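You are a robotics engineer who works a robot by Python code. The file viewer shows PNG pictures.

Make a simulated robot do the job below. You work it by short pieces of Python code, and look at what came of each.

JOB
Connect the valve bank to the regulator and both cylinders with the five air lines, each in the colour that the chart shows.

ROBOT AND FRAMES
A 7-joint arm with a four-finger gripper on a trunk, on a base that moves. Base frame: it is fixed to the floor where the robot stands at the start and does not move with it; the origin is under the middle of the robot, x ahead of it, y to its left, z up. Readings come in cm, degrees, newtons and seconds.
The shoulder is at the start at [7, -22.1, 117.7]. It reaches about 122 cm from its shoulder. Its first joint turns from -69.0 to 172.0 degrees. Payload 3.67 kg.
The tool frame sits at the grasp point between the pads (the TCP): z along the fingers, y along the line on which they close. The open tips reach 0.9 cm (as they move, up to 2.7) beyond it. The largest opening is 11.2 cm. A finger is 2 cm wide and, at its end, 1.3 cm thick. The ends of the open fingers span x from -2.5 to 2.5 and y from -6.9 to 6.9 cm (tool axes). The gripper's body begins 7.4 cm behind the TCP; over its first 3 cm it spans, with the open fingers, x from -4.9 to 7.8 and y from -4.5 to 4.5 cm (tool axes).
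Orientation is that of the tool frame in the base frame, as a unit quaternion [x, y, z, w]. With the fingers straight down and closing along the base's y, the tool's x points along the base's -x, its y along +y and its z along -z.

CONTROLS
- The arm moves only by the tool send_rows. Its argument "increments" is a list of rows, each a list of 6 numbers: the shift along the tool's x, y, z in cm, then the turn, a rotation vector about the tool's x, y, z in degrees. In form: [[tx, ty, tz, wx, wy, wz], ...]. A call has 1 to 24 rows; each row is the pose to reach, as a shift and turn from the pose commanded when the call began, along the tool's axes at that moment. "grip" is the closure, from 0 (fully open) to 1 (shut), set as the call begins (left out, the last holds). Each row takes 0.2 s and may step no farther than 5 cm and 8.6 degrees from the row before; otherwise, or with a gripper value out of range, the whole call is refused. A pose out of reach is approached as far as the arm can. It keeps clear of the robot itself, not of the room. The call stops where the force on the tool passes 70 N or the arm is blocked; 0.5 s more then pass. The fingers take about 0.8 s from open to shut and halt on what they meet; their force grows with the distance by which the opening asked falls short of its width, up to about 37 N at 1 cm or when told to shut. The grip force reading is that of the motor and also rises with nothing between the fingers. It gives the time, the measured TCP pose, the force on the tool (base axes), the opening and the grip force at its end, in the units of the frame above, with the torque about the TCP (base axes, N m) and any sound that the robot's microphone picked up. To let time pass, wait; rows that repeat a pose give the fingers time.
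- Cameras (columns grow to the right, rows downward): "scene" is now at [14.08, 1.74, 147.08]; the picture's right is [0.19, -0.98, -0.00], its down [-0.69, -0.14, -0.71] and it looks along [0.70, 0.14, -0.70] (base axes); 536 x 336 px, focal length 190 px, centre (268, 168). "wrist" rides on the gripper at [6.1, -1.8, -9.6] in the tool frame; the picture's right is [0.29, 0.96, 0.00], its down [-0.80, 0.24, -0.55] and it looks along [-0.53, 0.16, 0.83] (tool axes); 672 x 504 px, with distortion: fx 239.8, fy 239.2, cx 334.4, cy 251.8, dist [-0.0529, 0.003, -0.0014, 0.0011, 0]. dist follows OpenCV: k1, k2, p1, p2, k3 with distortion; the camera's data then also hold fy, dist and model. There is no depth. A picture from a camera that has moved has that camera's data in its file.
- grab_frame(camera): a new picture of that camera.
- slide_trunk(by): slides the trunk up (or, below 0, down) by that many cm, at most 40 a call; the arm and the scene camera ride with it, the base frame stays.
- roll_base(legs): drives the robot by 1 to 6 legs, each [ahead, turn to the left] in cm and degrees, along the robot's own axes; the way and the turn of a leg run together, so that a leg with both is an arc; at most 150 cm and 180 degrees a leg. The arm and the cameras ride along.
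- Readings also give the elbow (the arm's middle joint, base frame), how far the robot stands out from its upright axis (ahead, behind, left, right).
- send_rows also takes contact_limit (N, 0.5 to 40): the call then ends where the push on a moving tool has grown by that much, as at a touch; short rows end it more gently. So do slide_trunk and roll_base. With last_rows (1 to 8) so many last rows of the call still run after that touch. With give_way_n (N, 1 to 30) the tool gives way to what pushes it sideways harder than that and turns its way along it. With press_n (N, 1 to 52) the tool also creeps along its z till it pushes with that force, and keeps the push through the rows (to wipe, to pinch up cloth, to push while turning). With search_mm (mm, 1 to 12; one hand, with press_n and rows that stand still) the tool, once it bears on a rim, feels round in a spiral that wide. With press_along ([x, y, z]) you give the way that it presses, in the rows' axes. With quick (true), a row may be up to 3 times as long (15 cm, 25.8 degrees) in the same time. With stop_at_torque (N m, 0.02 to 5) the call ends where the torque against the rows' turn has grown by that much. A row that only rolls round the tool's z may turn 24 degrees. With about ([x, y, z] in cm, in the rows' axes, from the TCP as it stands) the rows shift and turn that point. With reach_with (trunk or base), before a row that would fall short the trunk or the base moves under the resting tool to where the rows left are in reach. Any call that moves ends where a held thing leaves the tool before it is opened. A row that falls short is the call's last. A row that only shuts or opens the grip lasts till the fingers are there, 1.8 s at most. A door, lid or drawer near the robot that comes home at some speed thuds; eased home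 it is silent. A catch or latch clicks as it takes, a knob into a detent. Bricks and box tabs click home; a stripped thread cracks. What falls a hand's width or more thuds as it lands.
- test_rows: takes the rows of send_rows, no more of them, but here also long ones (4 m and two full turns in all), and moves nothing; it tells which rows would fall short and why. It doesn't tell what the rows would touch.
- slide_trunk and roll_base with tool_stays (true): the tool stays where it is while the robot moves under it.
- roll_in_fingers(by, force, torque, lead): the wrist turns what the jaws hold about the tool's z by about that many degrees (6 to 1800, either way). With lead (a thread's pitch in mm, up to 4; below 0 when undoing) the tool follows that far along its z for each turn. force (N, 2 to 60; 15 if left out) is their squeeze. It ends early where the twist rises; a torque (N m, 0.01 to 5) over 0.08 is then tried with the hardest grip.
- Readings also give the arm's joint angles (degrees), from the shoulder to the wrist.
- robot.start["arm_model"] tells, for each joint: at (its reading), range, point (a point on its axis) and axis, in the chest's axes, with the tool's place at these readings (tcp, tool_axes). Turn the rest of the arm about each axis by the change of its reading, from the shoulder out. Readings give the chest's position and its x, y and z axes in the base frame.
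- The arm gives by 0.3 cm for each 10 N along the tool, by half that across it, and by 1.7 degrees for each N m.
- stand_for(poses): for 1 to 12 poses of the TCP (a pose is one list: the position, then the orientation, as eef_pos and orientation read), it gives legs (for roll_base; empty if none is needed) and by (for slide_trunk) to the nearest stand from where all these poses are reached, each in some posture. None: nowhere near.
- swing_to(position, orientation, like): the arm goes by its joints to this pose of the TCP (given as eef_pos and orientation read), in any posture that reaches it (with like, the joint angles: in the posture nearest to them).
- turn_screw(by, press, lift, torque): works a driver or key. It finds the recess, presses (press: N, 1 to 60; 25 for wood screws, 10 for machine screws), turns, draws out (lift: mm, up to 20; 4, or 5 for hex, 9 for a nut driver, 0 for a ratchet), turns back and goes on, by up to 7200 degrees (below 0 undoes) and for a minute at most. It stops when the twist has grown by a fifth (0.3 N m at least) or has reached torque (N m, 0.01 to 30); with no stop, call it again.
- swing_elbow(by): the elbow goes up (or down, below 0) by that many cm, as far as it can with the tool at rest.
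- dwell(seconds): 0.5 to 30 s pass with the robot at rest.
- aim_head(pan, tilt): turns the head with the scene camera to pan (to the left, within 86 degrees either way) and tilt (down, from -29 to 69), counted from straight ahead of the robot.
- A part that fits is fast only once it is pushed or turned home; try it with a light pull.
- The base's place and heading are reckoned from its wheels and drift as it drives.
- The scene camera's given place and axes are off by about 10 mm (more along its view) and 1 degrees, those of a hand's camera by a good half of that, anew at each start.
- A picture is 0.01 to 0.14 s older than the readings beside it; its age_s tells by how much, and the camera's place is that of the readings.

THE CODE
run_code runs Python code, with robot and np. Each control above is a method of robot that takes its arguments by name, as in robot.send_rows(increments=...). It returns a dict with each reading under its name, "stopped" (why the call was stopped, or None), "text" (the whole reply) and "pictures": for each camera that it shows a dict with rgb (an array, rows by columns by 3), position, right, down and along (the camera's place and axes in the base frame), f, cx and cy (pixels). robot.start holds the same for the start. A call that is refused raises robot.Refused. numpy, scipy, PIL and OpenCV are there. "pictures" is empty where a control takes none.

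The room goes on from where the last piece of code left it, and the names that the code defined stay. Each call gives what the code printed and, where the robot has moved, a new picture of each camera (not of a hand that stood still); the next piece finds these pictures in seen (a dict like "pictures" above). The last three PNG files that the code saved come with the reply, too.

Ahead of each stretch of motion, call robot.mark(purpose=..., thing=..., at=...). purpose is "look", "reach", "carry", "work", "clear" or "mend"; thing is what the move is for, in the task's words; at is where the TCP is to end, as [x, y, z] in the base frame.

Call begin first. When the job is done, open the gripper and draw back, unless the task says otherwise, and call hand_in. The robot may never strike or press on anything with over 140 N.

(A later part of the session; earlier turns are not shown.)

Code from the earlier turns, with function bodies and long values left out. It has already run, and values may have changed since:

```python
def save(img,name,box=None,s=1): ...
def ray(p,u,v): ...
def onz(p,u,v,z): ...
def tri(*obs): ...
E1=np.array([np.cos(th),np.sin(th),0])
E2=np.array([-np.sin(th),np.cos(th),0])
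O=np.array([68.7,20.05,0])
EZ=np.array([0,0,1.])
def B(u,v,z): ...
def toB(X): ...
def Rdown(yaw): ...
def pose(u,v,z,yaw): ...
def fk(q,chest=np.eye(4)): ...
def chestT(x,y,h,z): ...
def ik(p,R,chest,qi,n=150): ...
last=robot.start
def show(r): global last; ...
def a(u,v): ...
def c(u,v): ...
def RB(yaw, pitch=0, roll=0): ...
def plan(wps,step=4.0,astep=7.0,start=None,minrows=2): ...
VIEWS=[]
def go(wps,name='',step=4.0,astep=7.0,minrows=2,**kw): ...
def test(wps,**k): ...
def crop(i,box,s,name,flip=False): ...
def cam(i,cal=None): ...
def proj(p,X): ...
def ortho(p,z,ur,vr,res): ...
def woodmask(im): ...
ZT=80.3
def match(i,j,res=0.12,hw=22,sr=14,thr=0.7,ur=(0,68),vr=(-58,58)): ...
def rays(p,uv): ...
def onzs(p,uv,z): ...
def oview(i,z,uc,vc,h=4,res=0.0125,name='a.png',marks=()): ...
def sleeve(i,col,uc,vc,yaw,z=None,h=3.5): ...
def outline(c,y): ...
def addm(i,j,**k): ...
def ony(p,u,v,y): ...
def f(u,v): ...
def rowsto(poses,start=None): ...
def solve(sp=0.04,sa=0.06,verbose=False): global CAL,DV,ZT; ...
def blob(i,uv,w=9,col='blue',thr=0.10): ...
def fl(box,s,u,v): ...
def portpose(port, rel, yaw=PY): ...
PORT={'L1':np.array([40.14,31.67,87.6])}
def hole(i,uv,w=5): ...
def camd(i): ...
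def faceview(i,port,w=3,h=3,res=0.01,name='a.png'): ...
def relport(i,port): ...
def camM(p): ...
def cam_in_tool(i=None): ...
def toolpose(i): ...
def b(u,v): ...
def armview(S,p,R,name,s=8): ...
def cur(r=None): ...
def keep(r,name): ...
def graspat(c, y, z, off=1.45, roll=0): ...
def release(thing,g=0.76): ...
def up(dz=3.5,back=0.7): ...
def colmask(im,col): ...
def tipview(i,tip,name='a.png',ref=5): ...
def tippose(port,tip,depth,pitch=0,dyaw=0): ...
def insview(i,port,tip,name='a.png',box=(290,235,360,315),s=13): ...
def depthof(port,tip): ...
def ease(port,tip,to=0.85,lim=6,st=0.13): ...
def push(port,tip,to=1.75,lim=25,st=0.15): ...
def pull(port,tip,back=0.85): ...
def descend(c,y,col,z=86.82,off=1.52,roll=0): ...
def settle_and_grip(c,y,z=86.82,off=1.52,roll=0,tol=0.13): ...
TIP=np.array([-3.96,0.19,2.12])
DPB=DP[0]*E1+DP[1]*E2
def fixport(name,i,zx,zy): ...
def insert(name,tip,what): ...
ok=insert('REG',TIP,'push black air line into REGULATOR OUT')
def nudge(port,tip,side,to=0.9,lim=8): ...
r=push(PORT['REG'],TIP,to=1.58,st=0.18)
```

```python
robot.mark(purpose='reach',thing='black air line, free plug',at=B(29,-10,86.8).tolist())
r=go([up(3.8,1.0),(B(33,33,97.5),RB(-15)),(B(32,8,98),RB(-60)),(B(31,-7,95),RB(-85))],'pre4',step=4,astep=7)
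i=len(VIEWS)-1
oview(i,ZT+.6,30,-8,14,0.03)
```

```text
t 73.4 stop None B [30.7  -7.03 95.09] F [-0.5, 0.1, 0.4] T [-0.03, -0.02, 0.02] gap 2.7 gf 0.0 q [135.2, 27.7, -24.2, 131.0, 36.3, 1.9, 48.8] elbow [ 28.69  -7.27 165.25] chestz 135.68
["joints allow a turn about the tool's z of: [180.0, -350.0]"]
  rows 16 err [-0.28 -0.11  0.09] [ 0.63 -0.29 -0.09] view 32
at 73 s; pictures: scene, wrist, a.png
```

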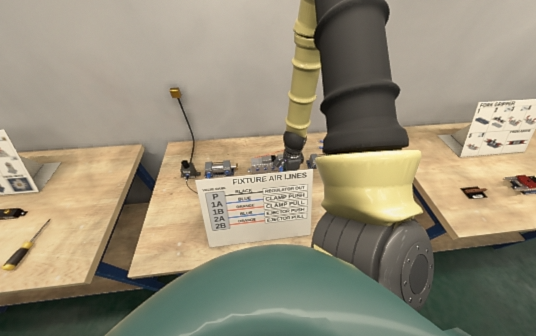

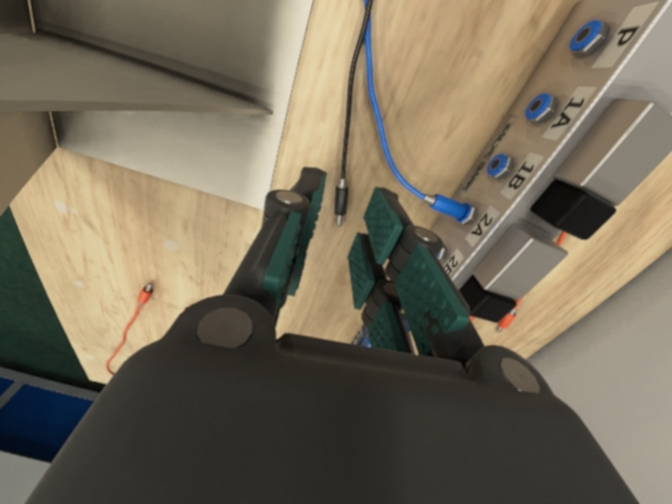

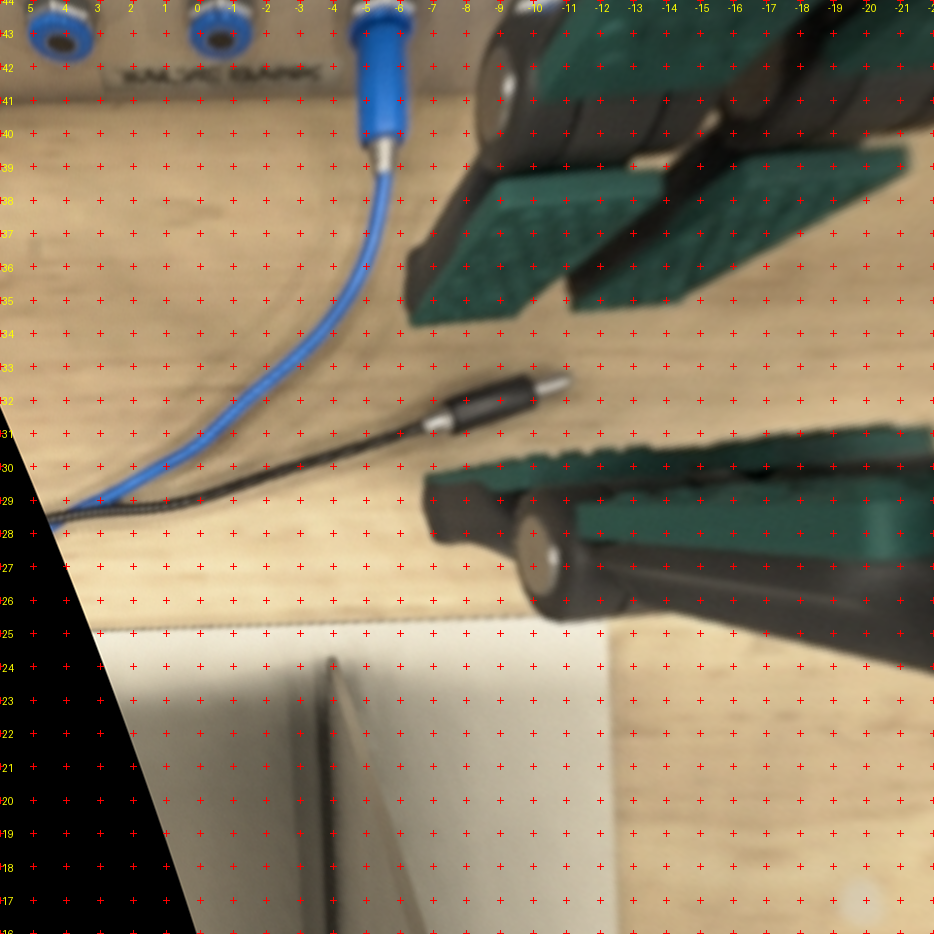

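```python
def carve(views,col,ur,vr,zr,res=0.15):
    U,V,Z=np.meshgrid(np.arange(*ur,res),np.arange(*vr,res),np.arange(*zr,res),indexing='ij')
    P=np.stack([U,V,Z],-1).reshape(-1,3);X=O+P[:,:1]*E1+P[:,1:2]*E2+P[:,2:]*EZ;ok=np.ones(len(P),bool)
    for i in views:
        m=colmask(VIEWS[i]['pic']['rgb'],col);uv=proj(camd(i),X).round().astype(int)
        ins=(uv[:,0]>=0)&(uv[:,0]<672)&(uv[:,1]>=0)&(uv[:,1]<504);uv[~ins]=0
        ok&=ins&m[uv[:,1],uv[:,0]]
    return P[ok]
Pb=carve([20,25,32],'blue',(26,38),(-8,6),(84,89))
for u in np.arange(28,37,1.0):
    s=Pb[abs(Pb[:,0]-u)<0.2]
    if len(s): print(u,s.mean(0),len(s))
c4,y4=sleeve(32,'black',31.9,-8.8,-72,z=ZT+.75)
for yy in (y4,y4-6):
    p,R=graspat(c4,yy,86.82,1.5)
    print(yy,[toB(p+R.apply(x))[:2] for x in ([2.5,1.1,0],[2.5,2.4,0],[2.5,3.2,0])])
oview(32,ZT+.75,c4[0],c4[1],4,marks=outline(c4,y4))
```

```text
35.0 [35.01 -4.53 87.48] 10
36.0 [36.06 -4.78 87.62] 17
sleeve [31.93 -8.7 ] yaw -72.3 len 2.64 wid 1.16
-72.32811746101362 [array([31.76, -4.55]), array([33.  , -4.16]), array([33.76, -3.92])]
-78.32811746101362 [array([32.19, -4.56]), array([33.47, -4.3 ]), array([34.25, -4.13])]
at 73 s; pictures: a.png
```

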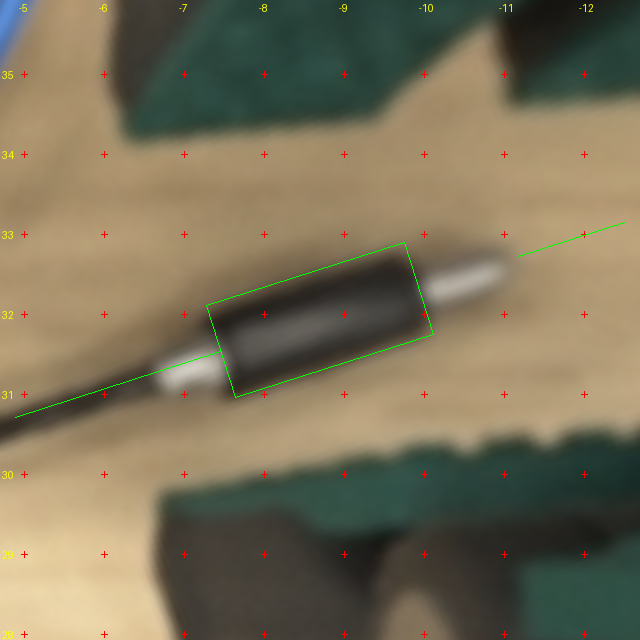

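```python
p,R=graspat(c4,-70.5,86.82,1.5)
r=go([(p+R.apply([-0.5,0,0])+[0,0,3.6],R),(p+R.apply([-0.25,0,0])+[0,0,1.2],R),(p+[0,0,0.1],R)],'g4',step=1.5,grip=0.795,contact_limit=4)
i=len(VIEWS)-1
print(toB(cur()[0]),relport(i,np.r_[c4,ZT+.6]))
oview(i,ZT+.75,c4[0],c4[1],4,marks=outline(c4,y4))
```

```text
t 77.2 stop None B [31.44 -7.56 87.06] F [0.3, -0.5, 0.5] T [0.02, -0.02, 0.04] gap 2.27 gf 0.0 q [125.6, 35.0, -18.3, 125.6, 27.7, 7.9, 40.8] elbow [ 33.4  -10.41 157.2 ] chestz 135.68
["joints allow a turn about the tool's z of: [240.0, -350.0]"]
  rows 7 err [ 0.09 -0.26  0.14] [ 0.2  -0.1   0.37] view 33
[31.38 -7.56 86.99] [-1.24  0.15  2.32]
at 77 s; pictures: scene, wrist, a.png
```

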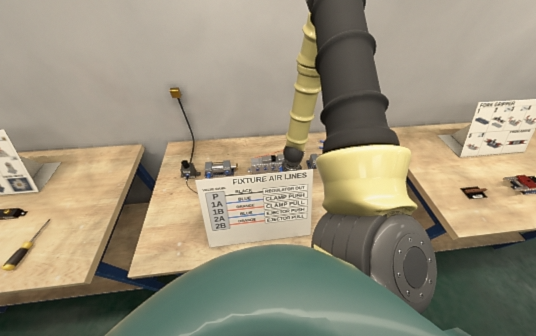

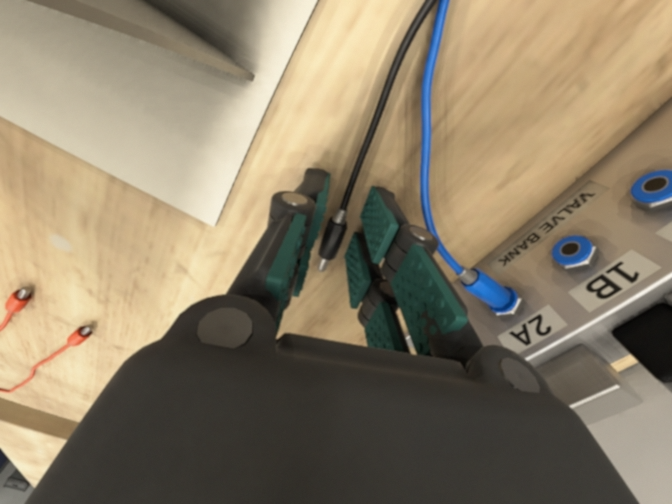

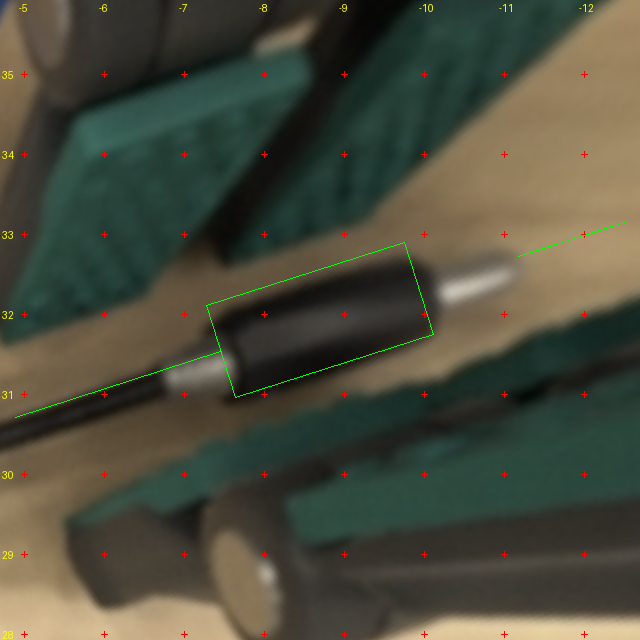

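```python
TIP=settle_and_grip(np.array([31.9,-8.8]),-70.5,z=86.8,off=1.5);print(TIP)
```

```text
off by [0.16 0.07 0.19]
t 78.2 stop None B [31.31 -7.32 86.89] F [-0.2, 0.0, 0.1] T [0.03, 0.03, 0.01] gap 2.27 gf 0.1 q [125.7, 35.9, -17.9, 125.8, 27.1, 8.9, 40.5] elbow [ 33.7  -11.23 157.07] chestz 135.68
["joints allow a turn about the tool's z of: [240.0, -350.0]"]
off by [-0.12  0.31  0.16]
t 79.1 stop None B [31.73 -7.33 86.8 ] F [-0.8, 0.1, 0.2] T [0.0, -0.01, -0.02] gap 2.27 gf 0.0 q [125.0, 34.8, -18.0, 125.0, 27.7, 7.5, 40.6] elbow [ 33.74 -10.29 157.04] chestz 135.68
["joints allow a turn about the tool's z of: [240.0, -350.0]"]
t 79.6 stop None B [31.65 -7.29 86.87] F [-0.2, 0.9, 0.7] T [0.01, -0.03, -0.01] gap 1.22 gf 36.9 q [125.1, 34.8, -18.0, 125.1, 27.7, 7.5, 40.7] elbow [ 33.74 -10.29 157.04] chestz 135.68
['mean force: [-0.2, -0.22, 0.42]', "joints allow a turn about the tool's z of: [240.0, -350.0]"]
TCP [31.58 -7.27 86.71] sleeve [-1.55 -0.2   2.03]
[-3.98  0.19  2.03]
at 80 s; pictures: scene, wrist, a.png
```

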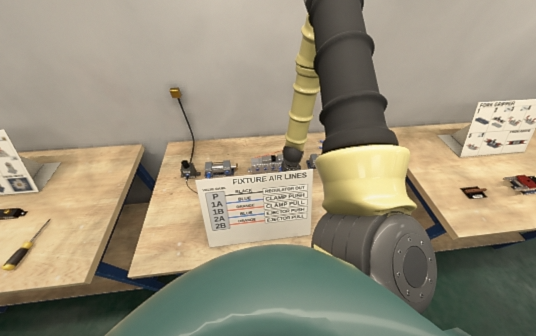

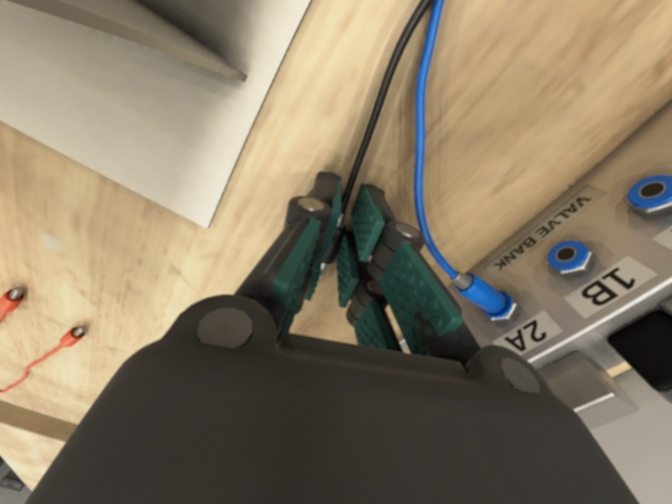

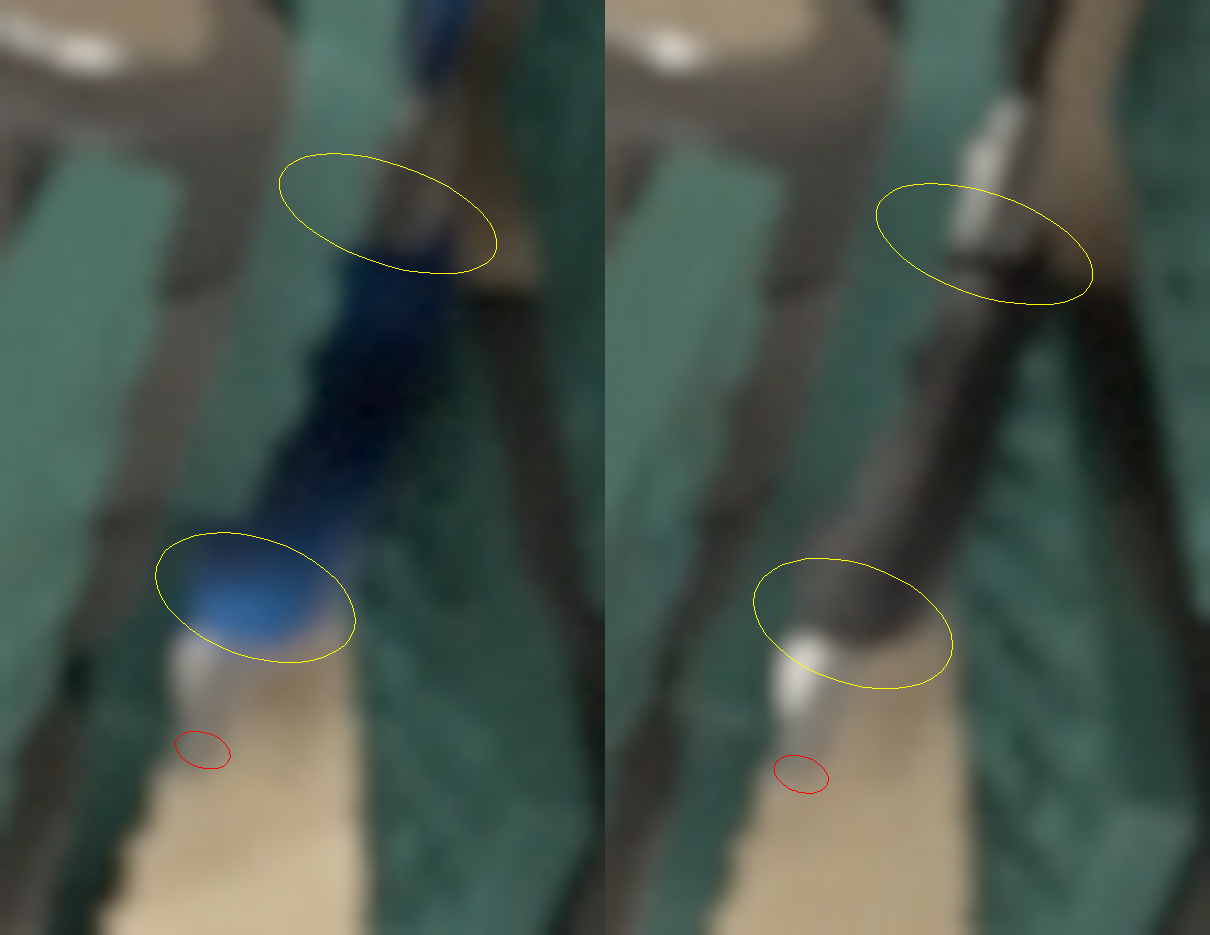

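```python
BIAS=np.array([0,-0.09,-0.06])
TIP=np.array([-3.87,0.19,2.07])+BIAS
robot.mark(purpose='carry',thing='black air line to valve bank P',at=tippose(PORT['P'],TIP,1.15)[0].tolist())
r=go([(B(31.3,-7.6,90),RB(-66)),(B(31.3,-4,93.3),RB(-45)),(B(32.5,4.5,92.6),RB(-12)),tippose(PORT['P'],TIP,-1.2)],'Pb',step=2.5,astep=6.5)
i=len(VIEWS)-1;addm(25,i,thr=0.8,res=0.06,ur=(22,42),vr=(-20,30));addm(16,i,thr=0.8,res=0.06,ur=(22,42),vr=(-20,30));solve(0.04,0.07);CT=cam_in_tool();insview(i,PORT['P'],TIP)
tipview(i,TIP-BIAS,'b.png',ref=i-1)
```

```text
t 82.8 stop None B [35.22  7.14 90.05] F [0.6, -0.6, -1.3] T [0.01, 0.06, -0.02] gap 1.22 gf 36.4 q [123.8, 17.2, -11.0, 120.6, 1.4, -1.2, 13.2] elbow [ 30.34   5.55 160.36] chestz 135.68
["joints allow a turn about the tool's z of: [230.0, -260.0]"]
  rows 13 err [ 0.11  0.14 -0.06] [-0.34 -0.05 -0.11] view 37
(25, 37) 25
(16, 37) 82
CAL [-0.18  0.39 -0.56 -0.52 -0.02  0.37] ZT 84.072 sd [0.04 0.04 0.04 0.03 0.04 0.04 0.03] n 1288 rms px 0.142
tip - port: depth -1.08 left 0.09 up -0.03
at 83 s; pictures: scene, wrist, a.png, b.png
```

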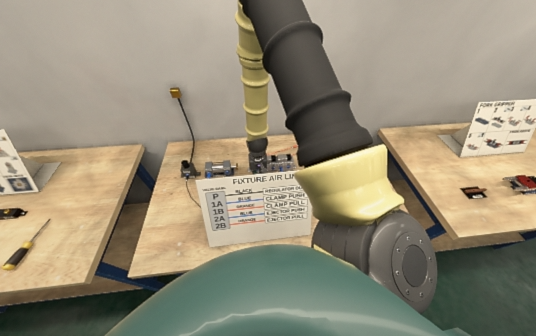

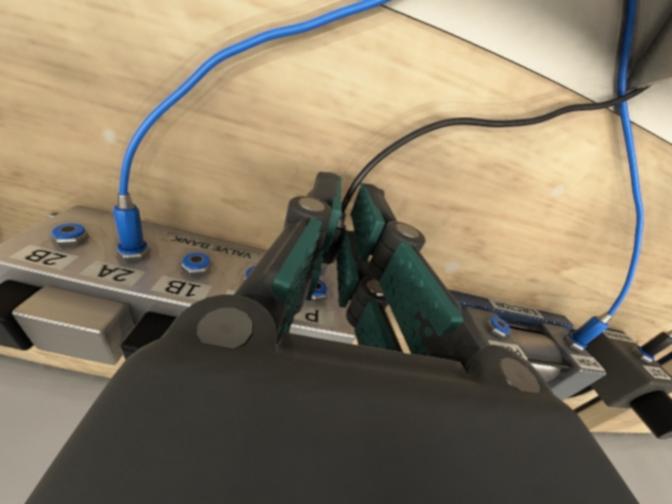

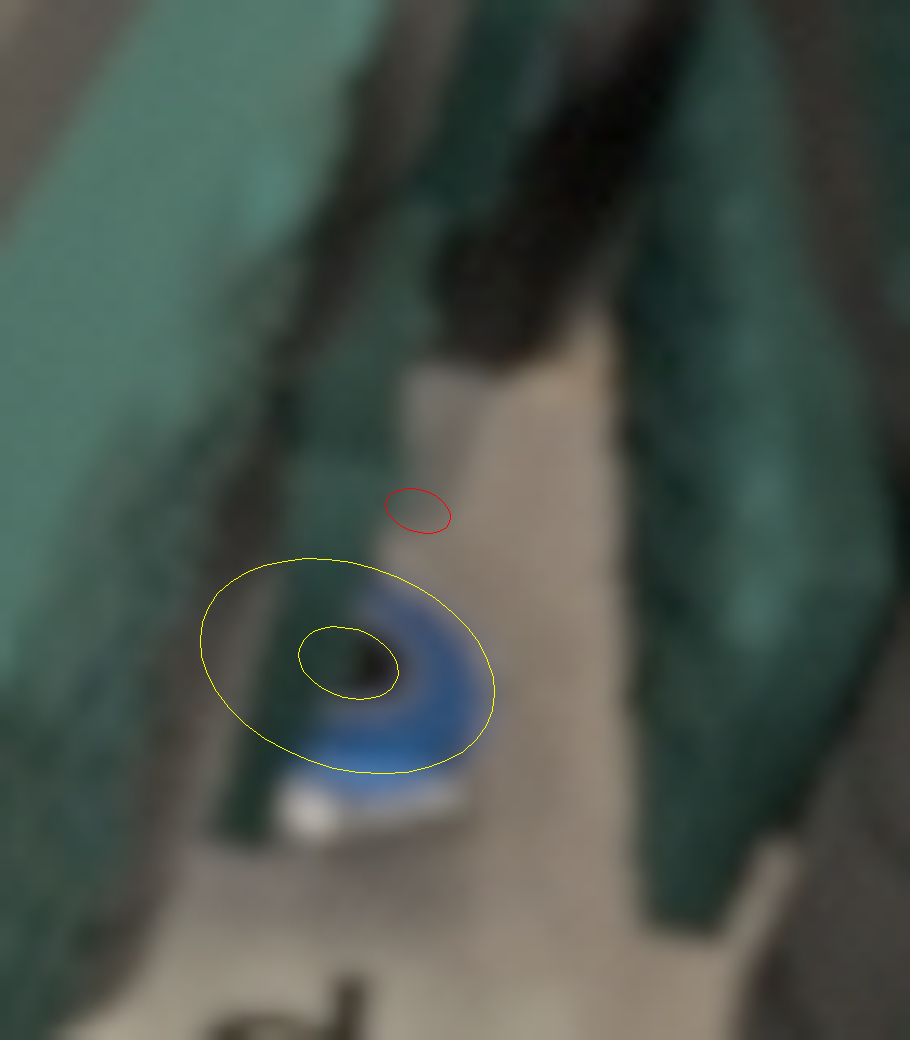

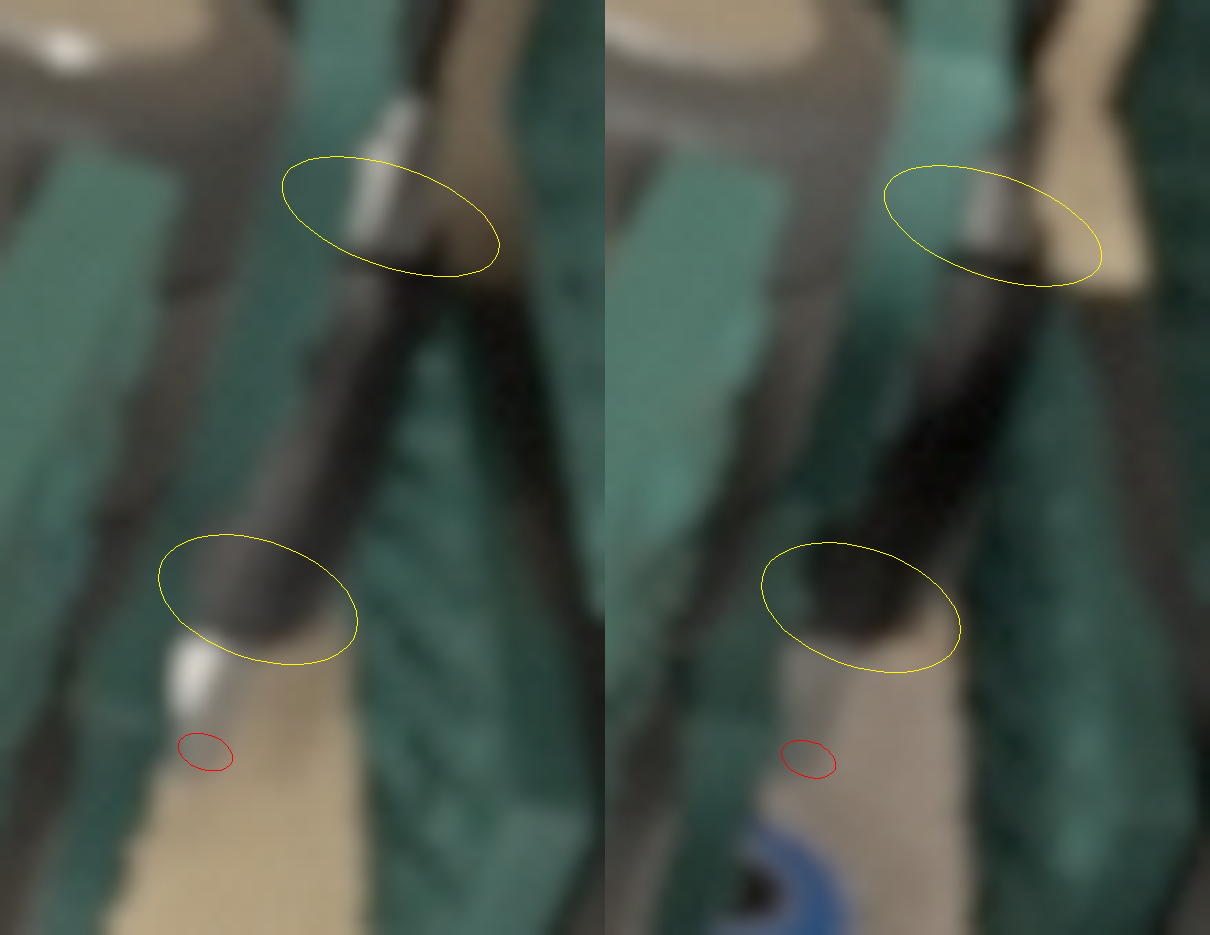

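```python
def insert(name,tip,what):
    port=PORT[name];robot.mark(purpose='work',thing=what,at=tippose(port,tip,1.15)[0].tolist())
    r=ease(port,tip,st=0.16,lim=7)
    d=depthof(port,tip)
    if d<0.28: print('not in the hole');return False
    snap='snap' in r['text']
    r=push(port,tip,st=0.18,to=1.75 if r['stopped'] else 1.6);snap=snap or 'snap' in r['text']
    if not snap: print('no snap');return False
    F=pull(port,tip)
    return F>2.5 and depthof(port,tip)>0.9
ok=insert('P',TIP,'push black air line into P');print(ok)
if ok:
    i=release('black air line in P');crop(i,(285,200,385,330),5,'b.png',True)
```

```text
t 85.5 stop stopped in row 11: the force on the tool changed by as much as was asked; the commanded pose now lies on the row's line, as far along as the tool got B [36.51  7.   90.18] F [0.0, 3.7, 0.4] T [0.07, -0.02, 0.1] gap 1.22 gf 36.6 q [123.8, 17.6, -11.2, 119.1, 1.2, -2.8, 12.9] elbow [ 30.74   5.38 159.98] chestz 135.69
["joints allow a turn about the tool's z of: [230.0, -260.0]", "stopped in row 11: the force on the tool changed by as much as was asked; the commanded pose now lies on the row's line, as far along as the tool got"]
tip - port: depth -0.03 left 0.11 up -0.03
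not in the hole
False
at 86 s; pictures: scene, wrist, a.png
```

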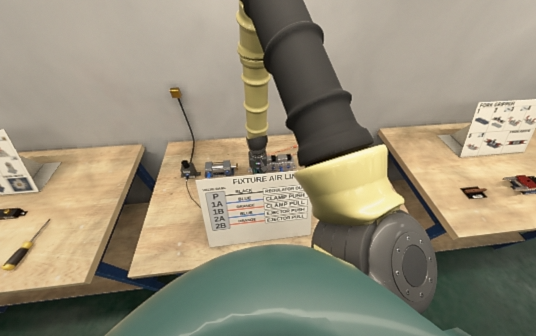

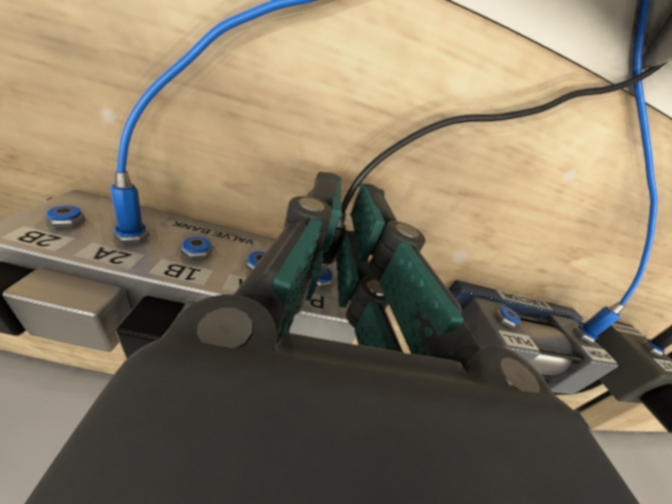

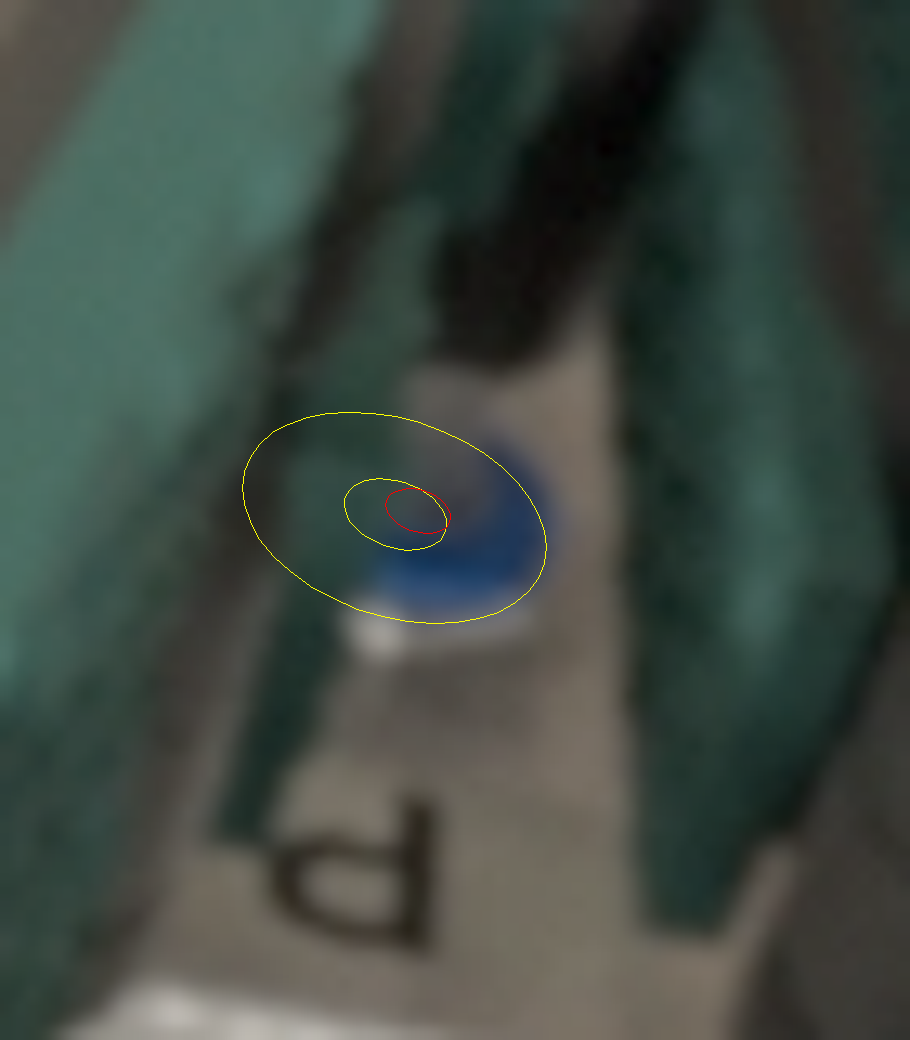

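```python
def finish(name,tip,thing):
    port=PORT[name];F=np.array(last['wrist_force']);side=(F@E2)*0.043*E2+F[2]*0.03*EZ
    p,R=cur();dt=R.inv().apply(DPB);s=R.inv().apply(side);d0=max(depthof(port,tip),0.12)
    n=int(np.ceil((1.75-d0)/0.16))
    r=show(robot.send_rows(increments=[np.r_[s+dt*x,0,0,0].round(3).tolist() for x in np.linspace(0,1.75-d0,n+1)],contact_limit=20))
    i=keep(r,'push');insview(i,port,tip)
    if 'snap' not in r['text']: print('no snap');return False
    F=pull(port,tip)
    if F>2.5 and depthof(port,tip)>0.9:
        i=release(thing);crop(i,(285,200,385,330),5,'b.png',True);return True
    return False
print(finish('P',TIP,'black air line in P'))
```

```text
t 88.3 stop None B [37.5   7.13 90.35] F [-9.0, -2.5, 1.6] T [-0.04, 0.18, -0.02] gap 1.22 gf 36.4 q [123.6, 17.8, -11.3, 117.3, 1.2, -5.0, 12.8] elbow [ 30.68   5.32 159.81] chestz 135.71
["joints allow a turn about the tool's z of: [230.0, -260.0]", 'heard: snap']
tip - port: depth 1.25 left 0.10 up 0.03
t 89.1 stop None B [37.41  7.26 90.17] F [5.7, 2.1, 0.8] T [0.04, -0.17, -0.02] gap 1.22 gf 36.6 q [123.6, 17.5, -11.4, 118.0, 1.3, -3.5, 13.0] elbow [ 30.71   5.43 159.96] chestz 135.69
["joints allow a turn about the tool's z of: [230.0, -260.0]"]
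pull 6.1 N depth 1.24
t 90.5 stop None B [37.57  7.14 90.24] F [-0.5, 1.0, -0.1] T [-0.02, 0.03, 0.0] gap 2.68 gf 0.1 q [123.7, 17.6, -11.4, 118.0, 1.3, -3.6, 12.9] elbow [ 30.61   5.52 160.13] chestz 135.65
['mean force: [0.92, 0.4, -0.17]', "joints allow a turn about the tool's z of: [230.0, -260.0]"]
True
at 91 s; pictures: scene, wrist, a.png, b.png
```

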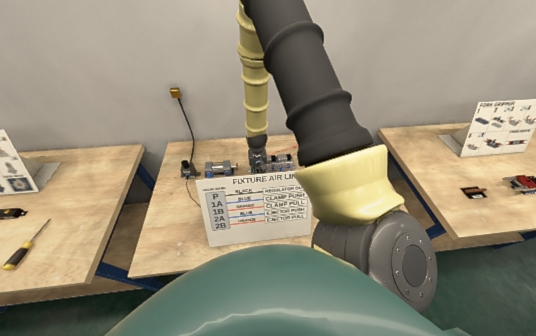

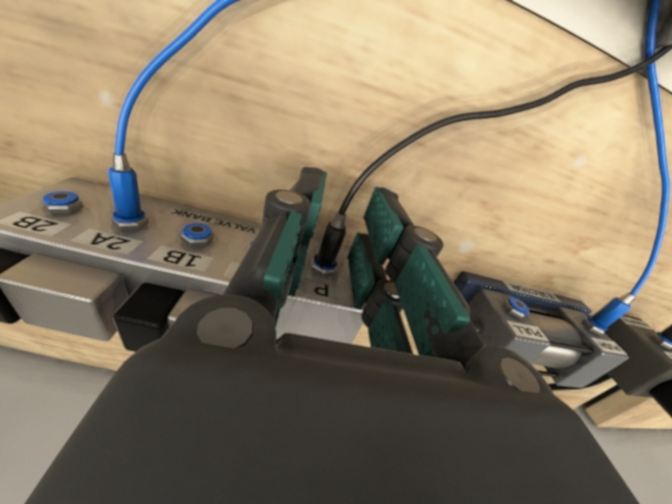

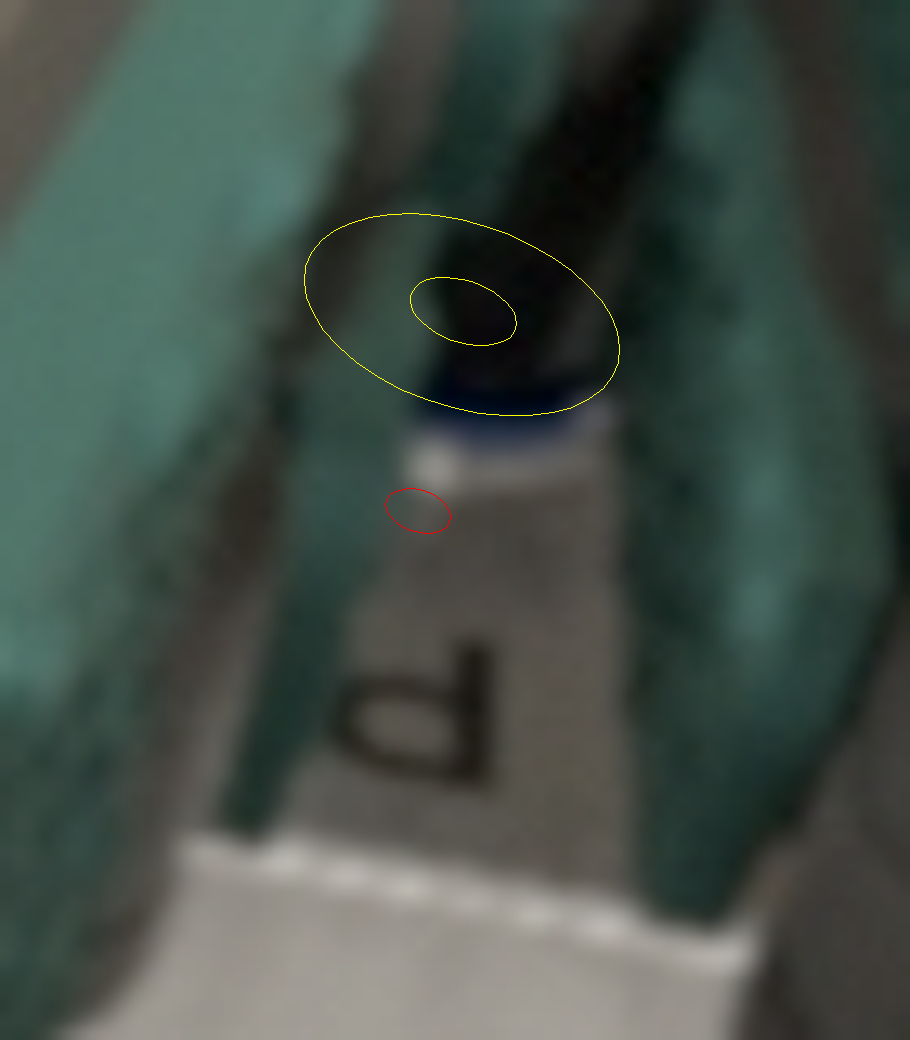

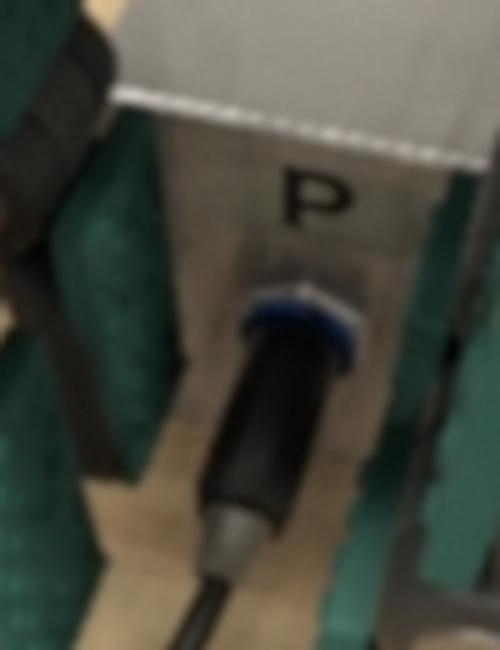

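```python
crop(25,(0,120,220,300),5,'a.png');crop(32,(450,60,672,340),4,'b.png')
for i,uv in ((20,(160,315)),(16,(160,325)),(32,(507,321)),(1,(40+171/3,13/3))): print(i,toB(onz(camd(i),*uv,ZT+.7)))
for i,uv in ((16,(30,313)),(16,(29,339)),(20,(18,301)),(20,(16,330))): print('blue',i,toB(onz(camd(i),*uv,ZT+.7)))
print(toB(onz(*a(1080,131),ZT+.7)),toB(onz(*a(1112,183),ZT+.7)),toB(onz(*a(1298,94),ZT+.7)),toB(onz(*a(1292,142),ZT+.7)))
oview(20,ZT+.7,57,-24,13,0.03,'c.png')
```

```text
20 [ 53.51 -17.55  84.77]
16 [ 53.42 -17.89  84.77]
32 [ 59.12 -16.07  84.77]
1 [ 58.66 -15.87  84.77]
blue 16 [ 56.57 -31.77  84.77]
blue 16 [ 61.63 -33.66  84.77]
blue 20 [ 56.58 -31.92  84.77]
blue 20 [ 61.87 -34.09  84.77]
[ 56.35 -14.37  84.77] [ 51.06 -15.66  84.77] [ 58.5  -31.2   84.77] [ 53.7  -29.41  84.77]
at 91 s; pictures: a.png, b.png, c.png
```

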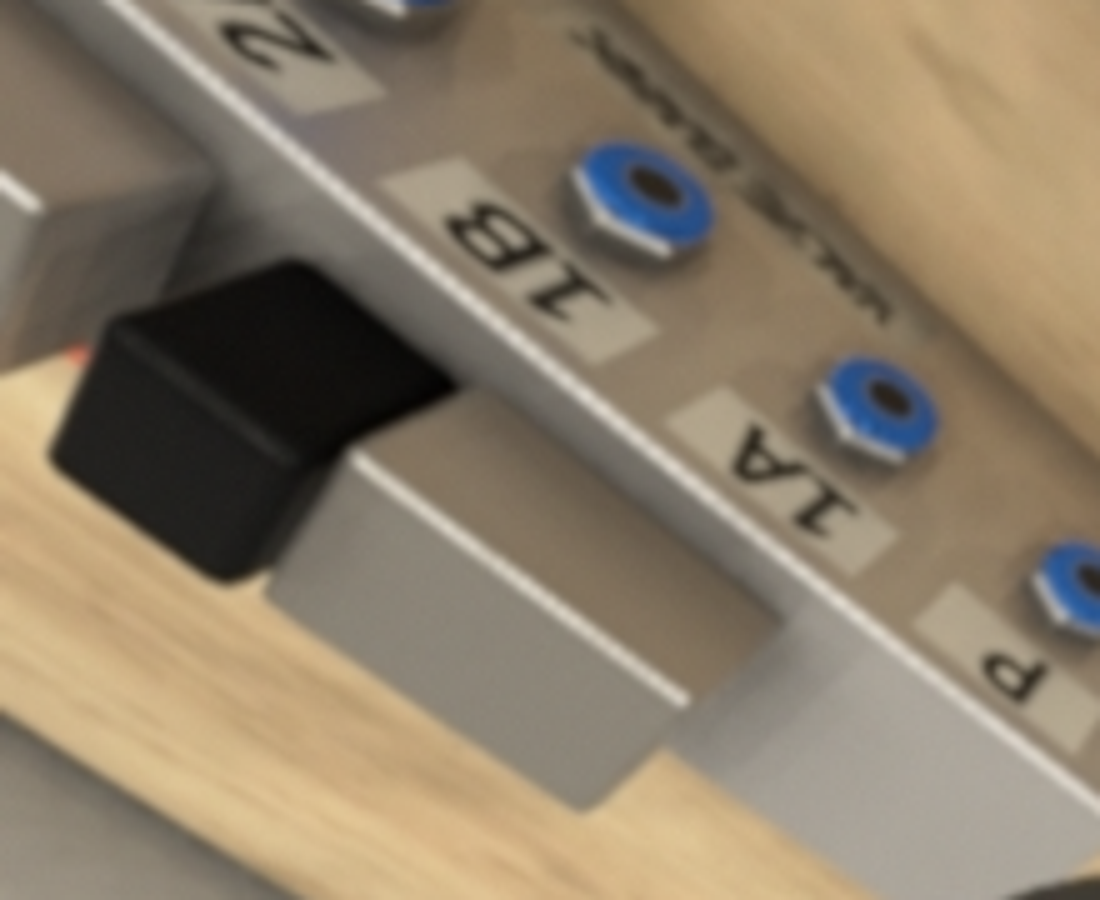

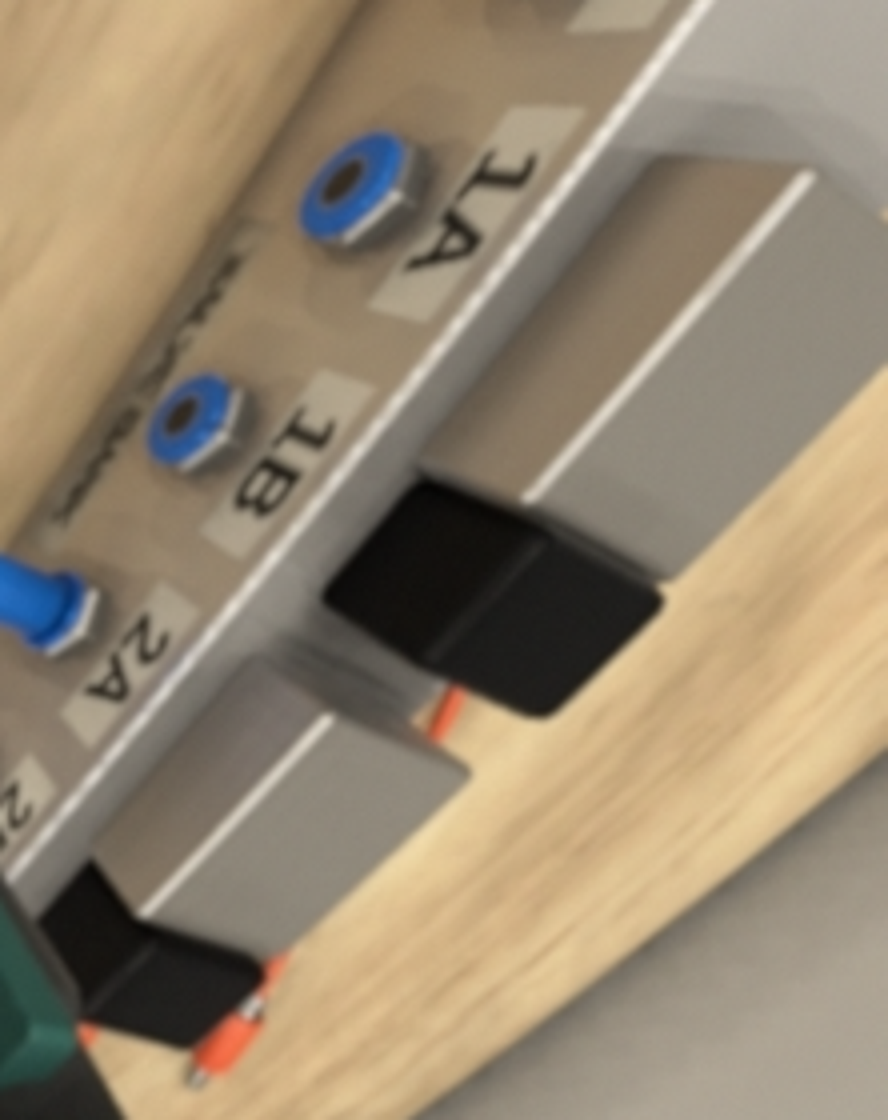

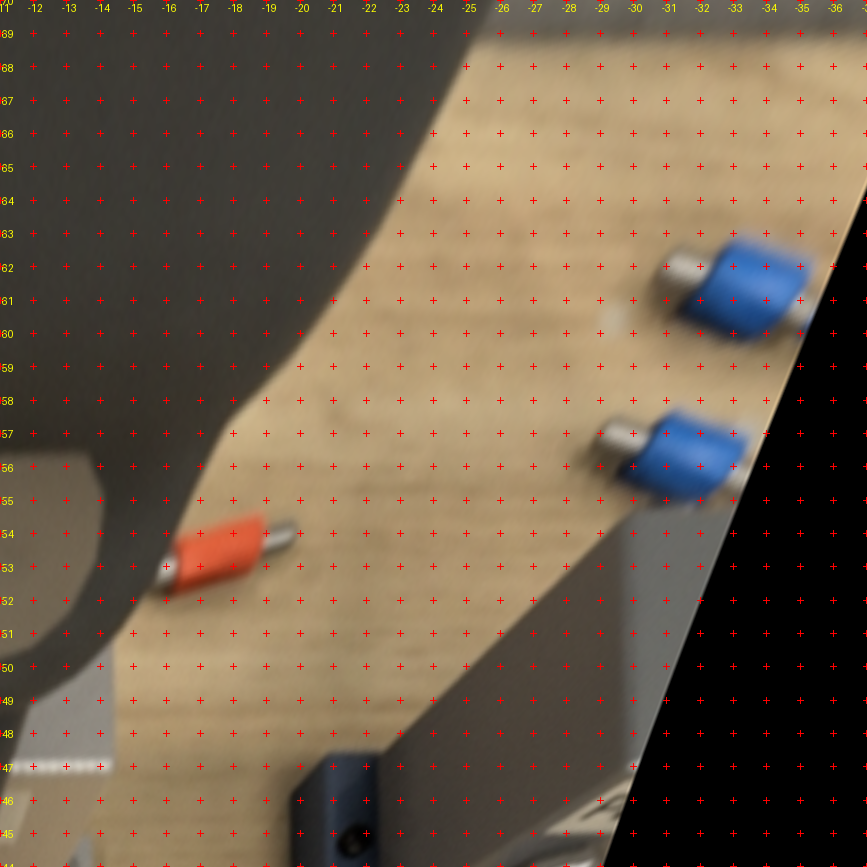

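```python
def p25(u,v): return (camd(25),u/5-.5,120+v/5-.5)
def p32(u,v): return (camd(32),450+u/4-.5,60+v/4-.5)
for n,x,y in [('grey FL',p25(688,703),p32(812,175)),('grey FR',p25(352,455),p32(526,500)),('grey BR',p25(266,595),p32(670,582)),('black BR',p25(52,460),p32(545,717)),('grey2 FL',p25(40,207),p32(330,717))]:
    X,e=tri(x,y);print(n,toB(X),e)
print(toB(onz(*p32(190,1048),93.3)),toB(onz(*p32(85,1020),93.3)))
c5=np.array([53.35,-17.6]);y5=-74
p,R=graspat(c5,y5,86.82)
print([toB(p+R.apply(x)) for x in ([7.8,-4.5,-7.4],[-4.9,-4.5,-7.4],[2.5,-4.5,-6])])
test([up(5,0.5),(B(40,3,100.5),RB(-15)),(B(51,-12,99),RB(-60)),graspat(c5,y5,92)])
```

```text
grey FL [41.87  4.55 93.32] [0.06 0.06]
grey FR [41.73  0.29 93.49] [0.05 0.05]
grey BR [44.91  0.34 93.44] [0.06 0.06]
black BR [44.56 -1.94 93.87] [0.06 0.06]
grey2 FL [41.94 -3.32 93.37] [0.07 0.07]
[ 45.69 -10.14  93.3 ] [ 43.1  -10.22  93.3 ]
[array([46.47, -9.95, 94.22]), array([ 49.98, -22.16,  94.22]), array([ 47.94, -15.04,  92.82])]
14 every row is in reach
at 91 s; pictures: scene, wrist
```

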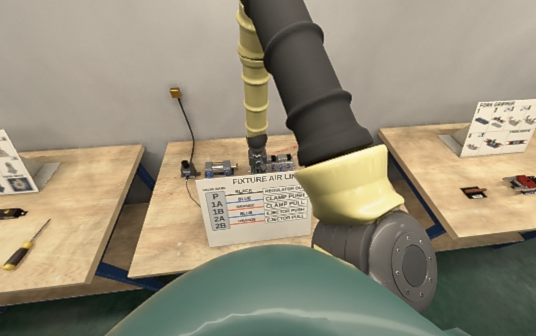

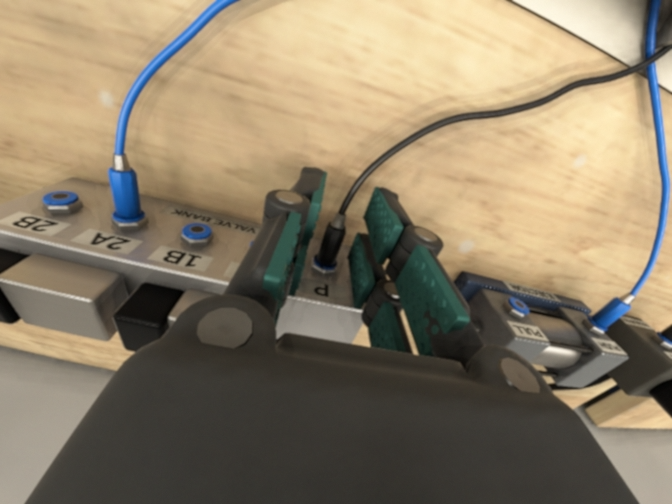

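```python
robot.mark(purpose='reach',thing='rear orange air line, near plug',at=graspat(c5,y5,86.8)[0].tolist())
r=go([up(5,0.7),(B(39,3,100.5),RB(-15)),(B(50.5,-12,99.5),RB(-60)),graspat(c5,y5,91.5)],'pre5',step=4)
i=len(VIEWS)-1
c5,y5=sleeve(i,'orange',c5[0],c5[1],y5,z=ZT+.75)
oview(i,ZT+.75,c5[0],c5[1],5,marks=outline(c5,y5))
```

```text
t 93.9 stop None B [ 52.72 -16.24  91.24] F [0.9, -0.7, 0.1] T [-0.04, -0.03, 0.04] gap 2.68 gf 0.1 q [122.7, 30.3, -30.0, 98.7, 27.8, -22.5, 43.5] elbow [ 34.06  -6.36 156.77] chestz 135.65
["joints allow a turn about the tool's z of: [160.0, -290.0]"]
  rows 14 err [-0.22 -0.09 -0.26] [ 0.56 -0.18 -0.26] view 42
sleeve [ 53.48 -17.57] yaw -74.2 len 2.78 wid 1.25
at 94 s; pictures: scene, wrist, a.png
```

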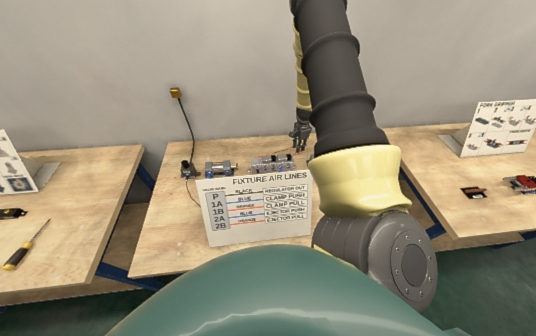

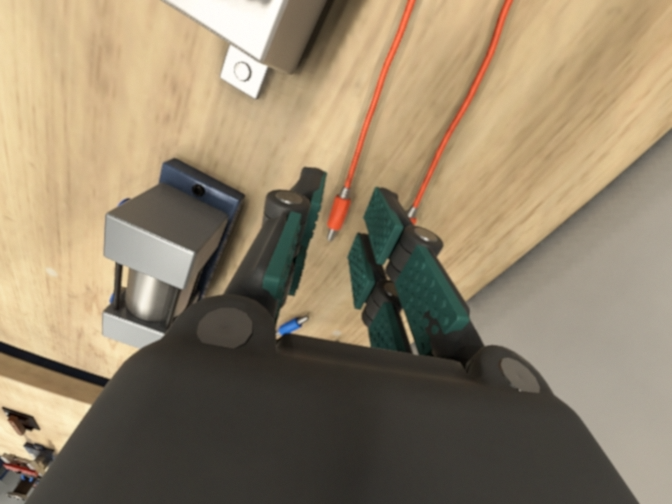

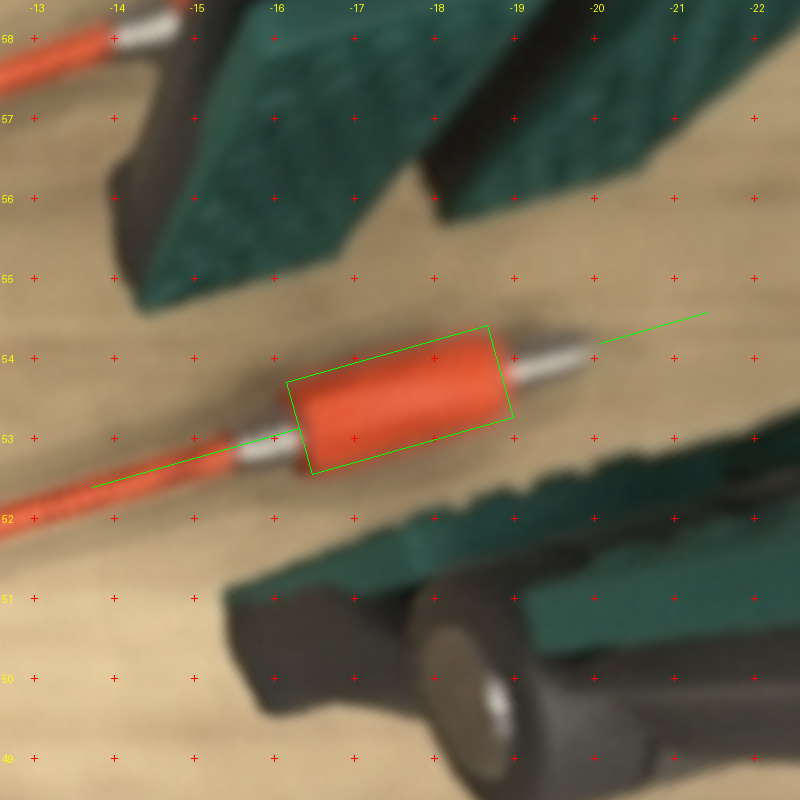

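```python
def descend(c,y,col,prev=None,z=86.82,off=1.52,roll=0):
    p,R=graspat(c,y,z,off,roll);p0,R0=cur()
    if prev is not None: p0=0.5*(p0+prev[0])
    wps=[(p+[0,0,min(2.0,(p0[2]-p[2])*0.5)],R),(p,R)]
    rows,_,_=plan(wps,1.0,7,start=(p0,R0))
    r=show(robot.send_rows(increments=rows.round(3).tolist(),contact_limit=4));i=keep(r,'g')
    rel=relport(i,np.r_[c,ZT+.6]);print('TCP',toB(cur()[0]),'sleeve in tool',rel)
    oview(i,ZT+.75,c[0],c[1],4,name='b.png',marks=outline(c,y));return rel
def settle_and_grip(c,y,z=86.82,off=1.52,roll=0):
    p,R=graspat(c,y,z,off,roll);p0,R0=cur();e=R0.inv().apply(p-p0);print('off by',e)
    if not(-0.3<e[0]<0.2 and abs(e[1])<0.45 and e[2]<0.15) and not last['stopped']:
        r=show(robot.send_rows(increments=rowsto([(p0+(p-p0)*f_,R0) for f_ in (0.5,1)]),contact_limit=4));keep(r,'adj')
    r=show(robot.send_rows(increments=[[0,0,0,0,0,0]],grip=1));i=keep(r,'grip')
    rel=relport(i,np.r_[c,ZT+.6]);print('TCP',toB(cur()[0]),'sleeve',rel)
    tip=np.array([rel[0]-2.43,0.19,rel[2]]);tipview(i,tip);return tip
rel=descend(c5,y5,'orange',prev=graspat(np.array([53.35,-17.6]),-74,91.5))
if abs(rel[1])<0.6: TIP=settle_and_grip(c5,y5);print(TIP)
```

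```text
t 96.6 stop None B [ 53.05 -16.08  86.7 ] F [0.8, 0.2, 0.5] T [-0.02, 0.01, 0.0] gap 2.68 gf 0.1 q [118.2, 32.8, -26.3, 95.9, 28.6, -20.0, 43.1] elbow [ 35.17  -7.49 152.93] chestz 135.65
["joints allow a turn about the tool's z of: [160.0, -290.0]"]
TCP [ 52.87 -16.12  86.79] sleeve in tool [-1.57  0.19  2.11]
off by [-0.04  0.19 -0.03]
t 97.2 stop None B [ 53.   -15.92  86.79] F [-0.9, -0.1, -0.1] T [0.01, -0.02, 0.0] gap 1.19 gf 36.7 q [118.2, 32.8, -26.3, 96.0, 28.6, -20.1, 43.2] elbow [ 35.17  -7.49 152.93] chestz 135.65
['mean force: [-0.11, 0.13, -0.32]', "joints allow a turn about the tool's z of: [160.0, -290.0]"]
TCP [ 52.92 -15.85  86.81] sleeve [-1.82  0.07  2.12]
[-4.25  0.19  2.12]
at 97 s; pictures: scene, wrist, b.png, a.png
```

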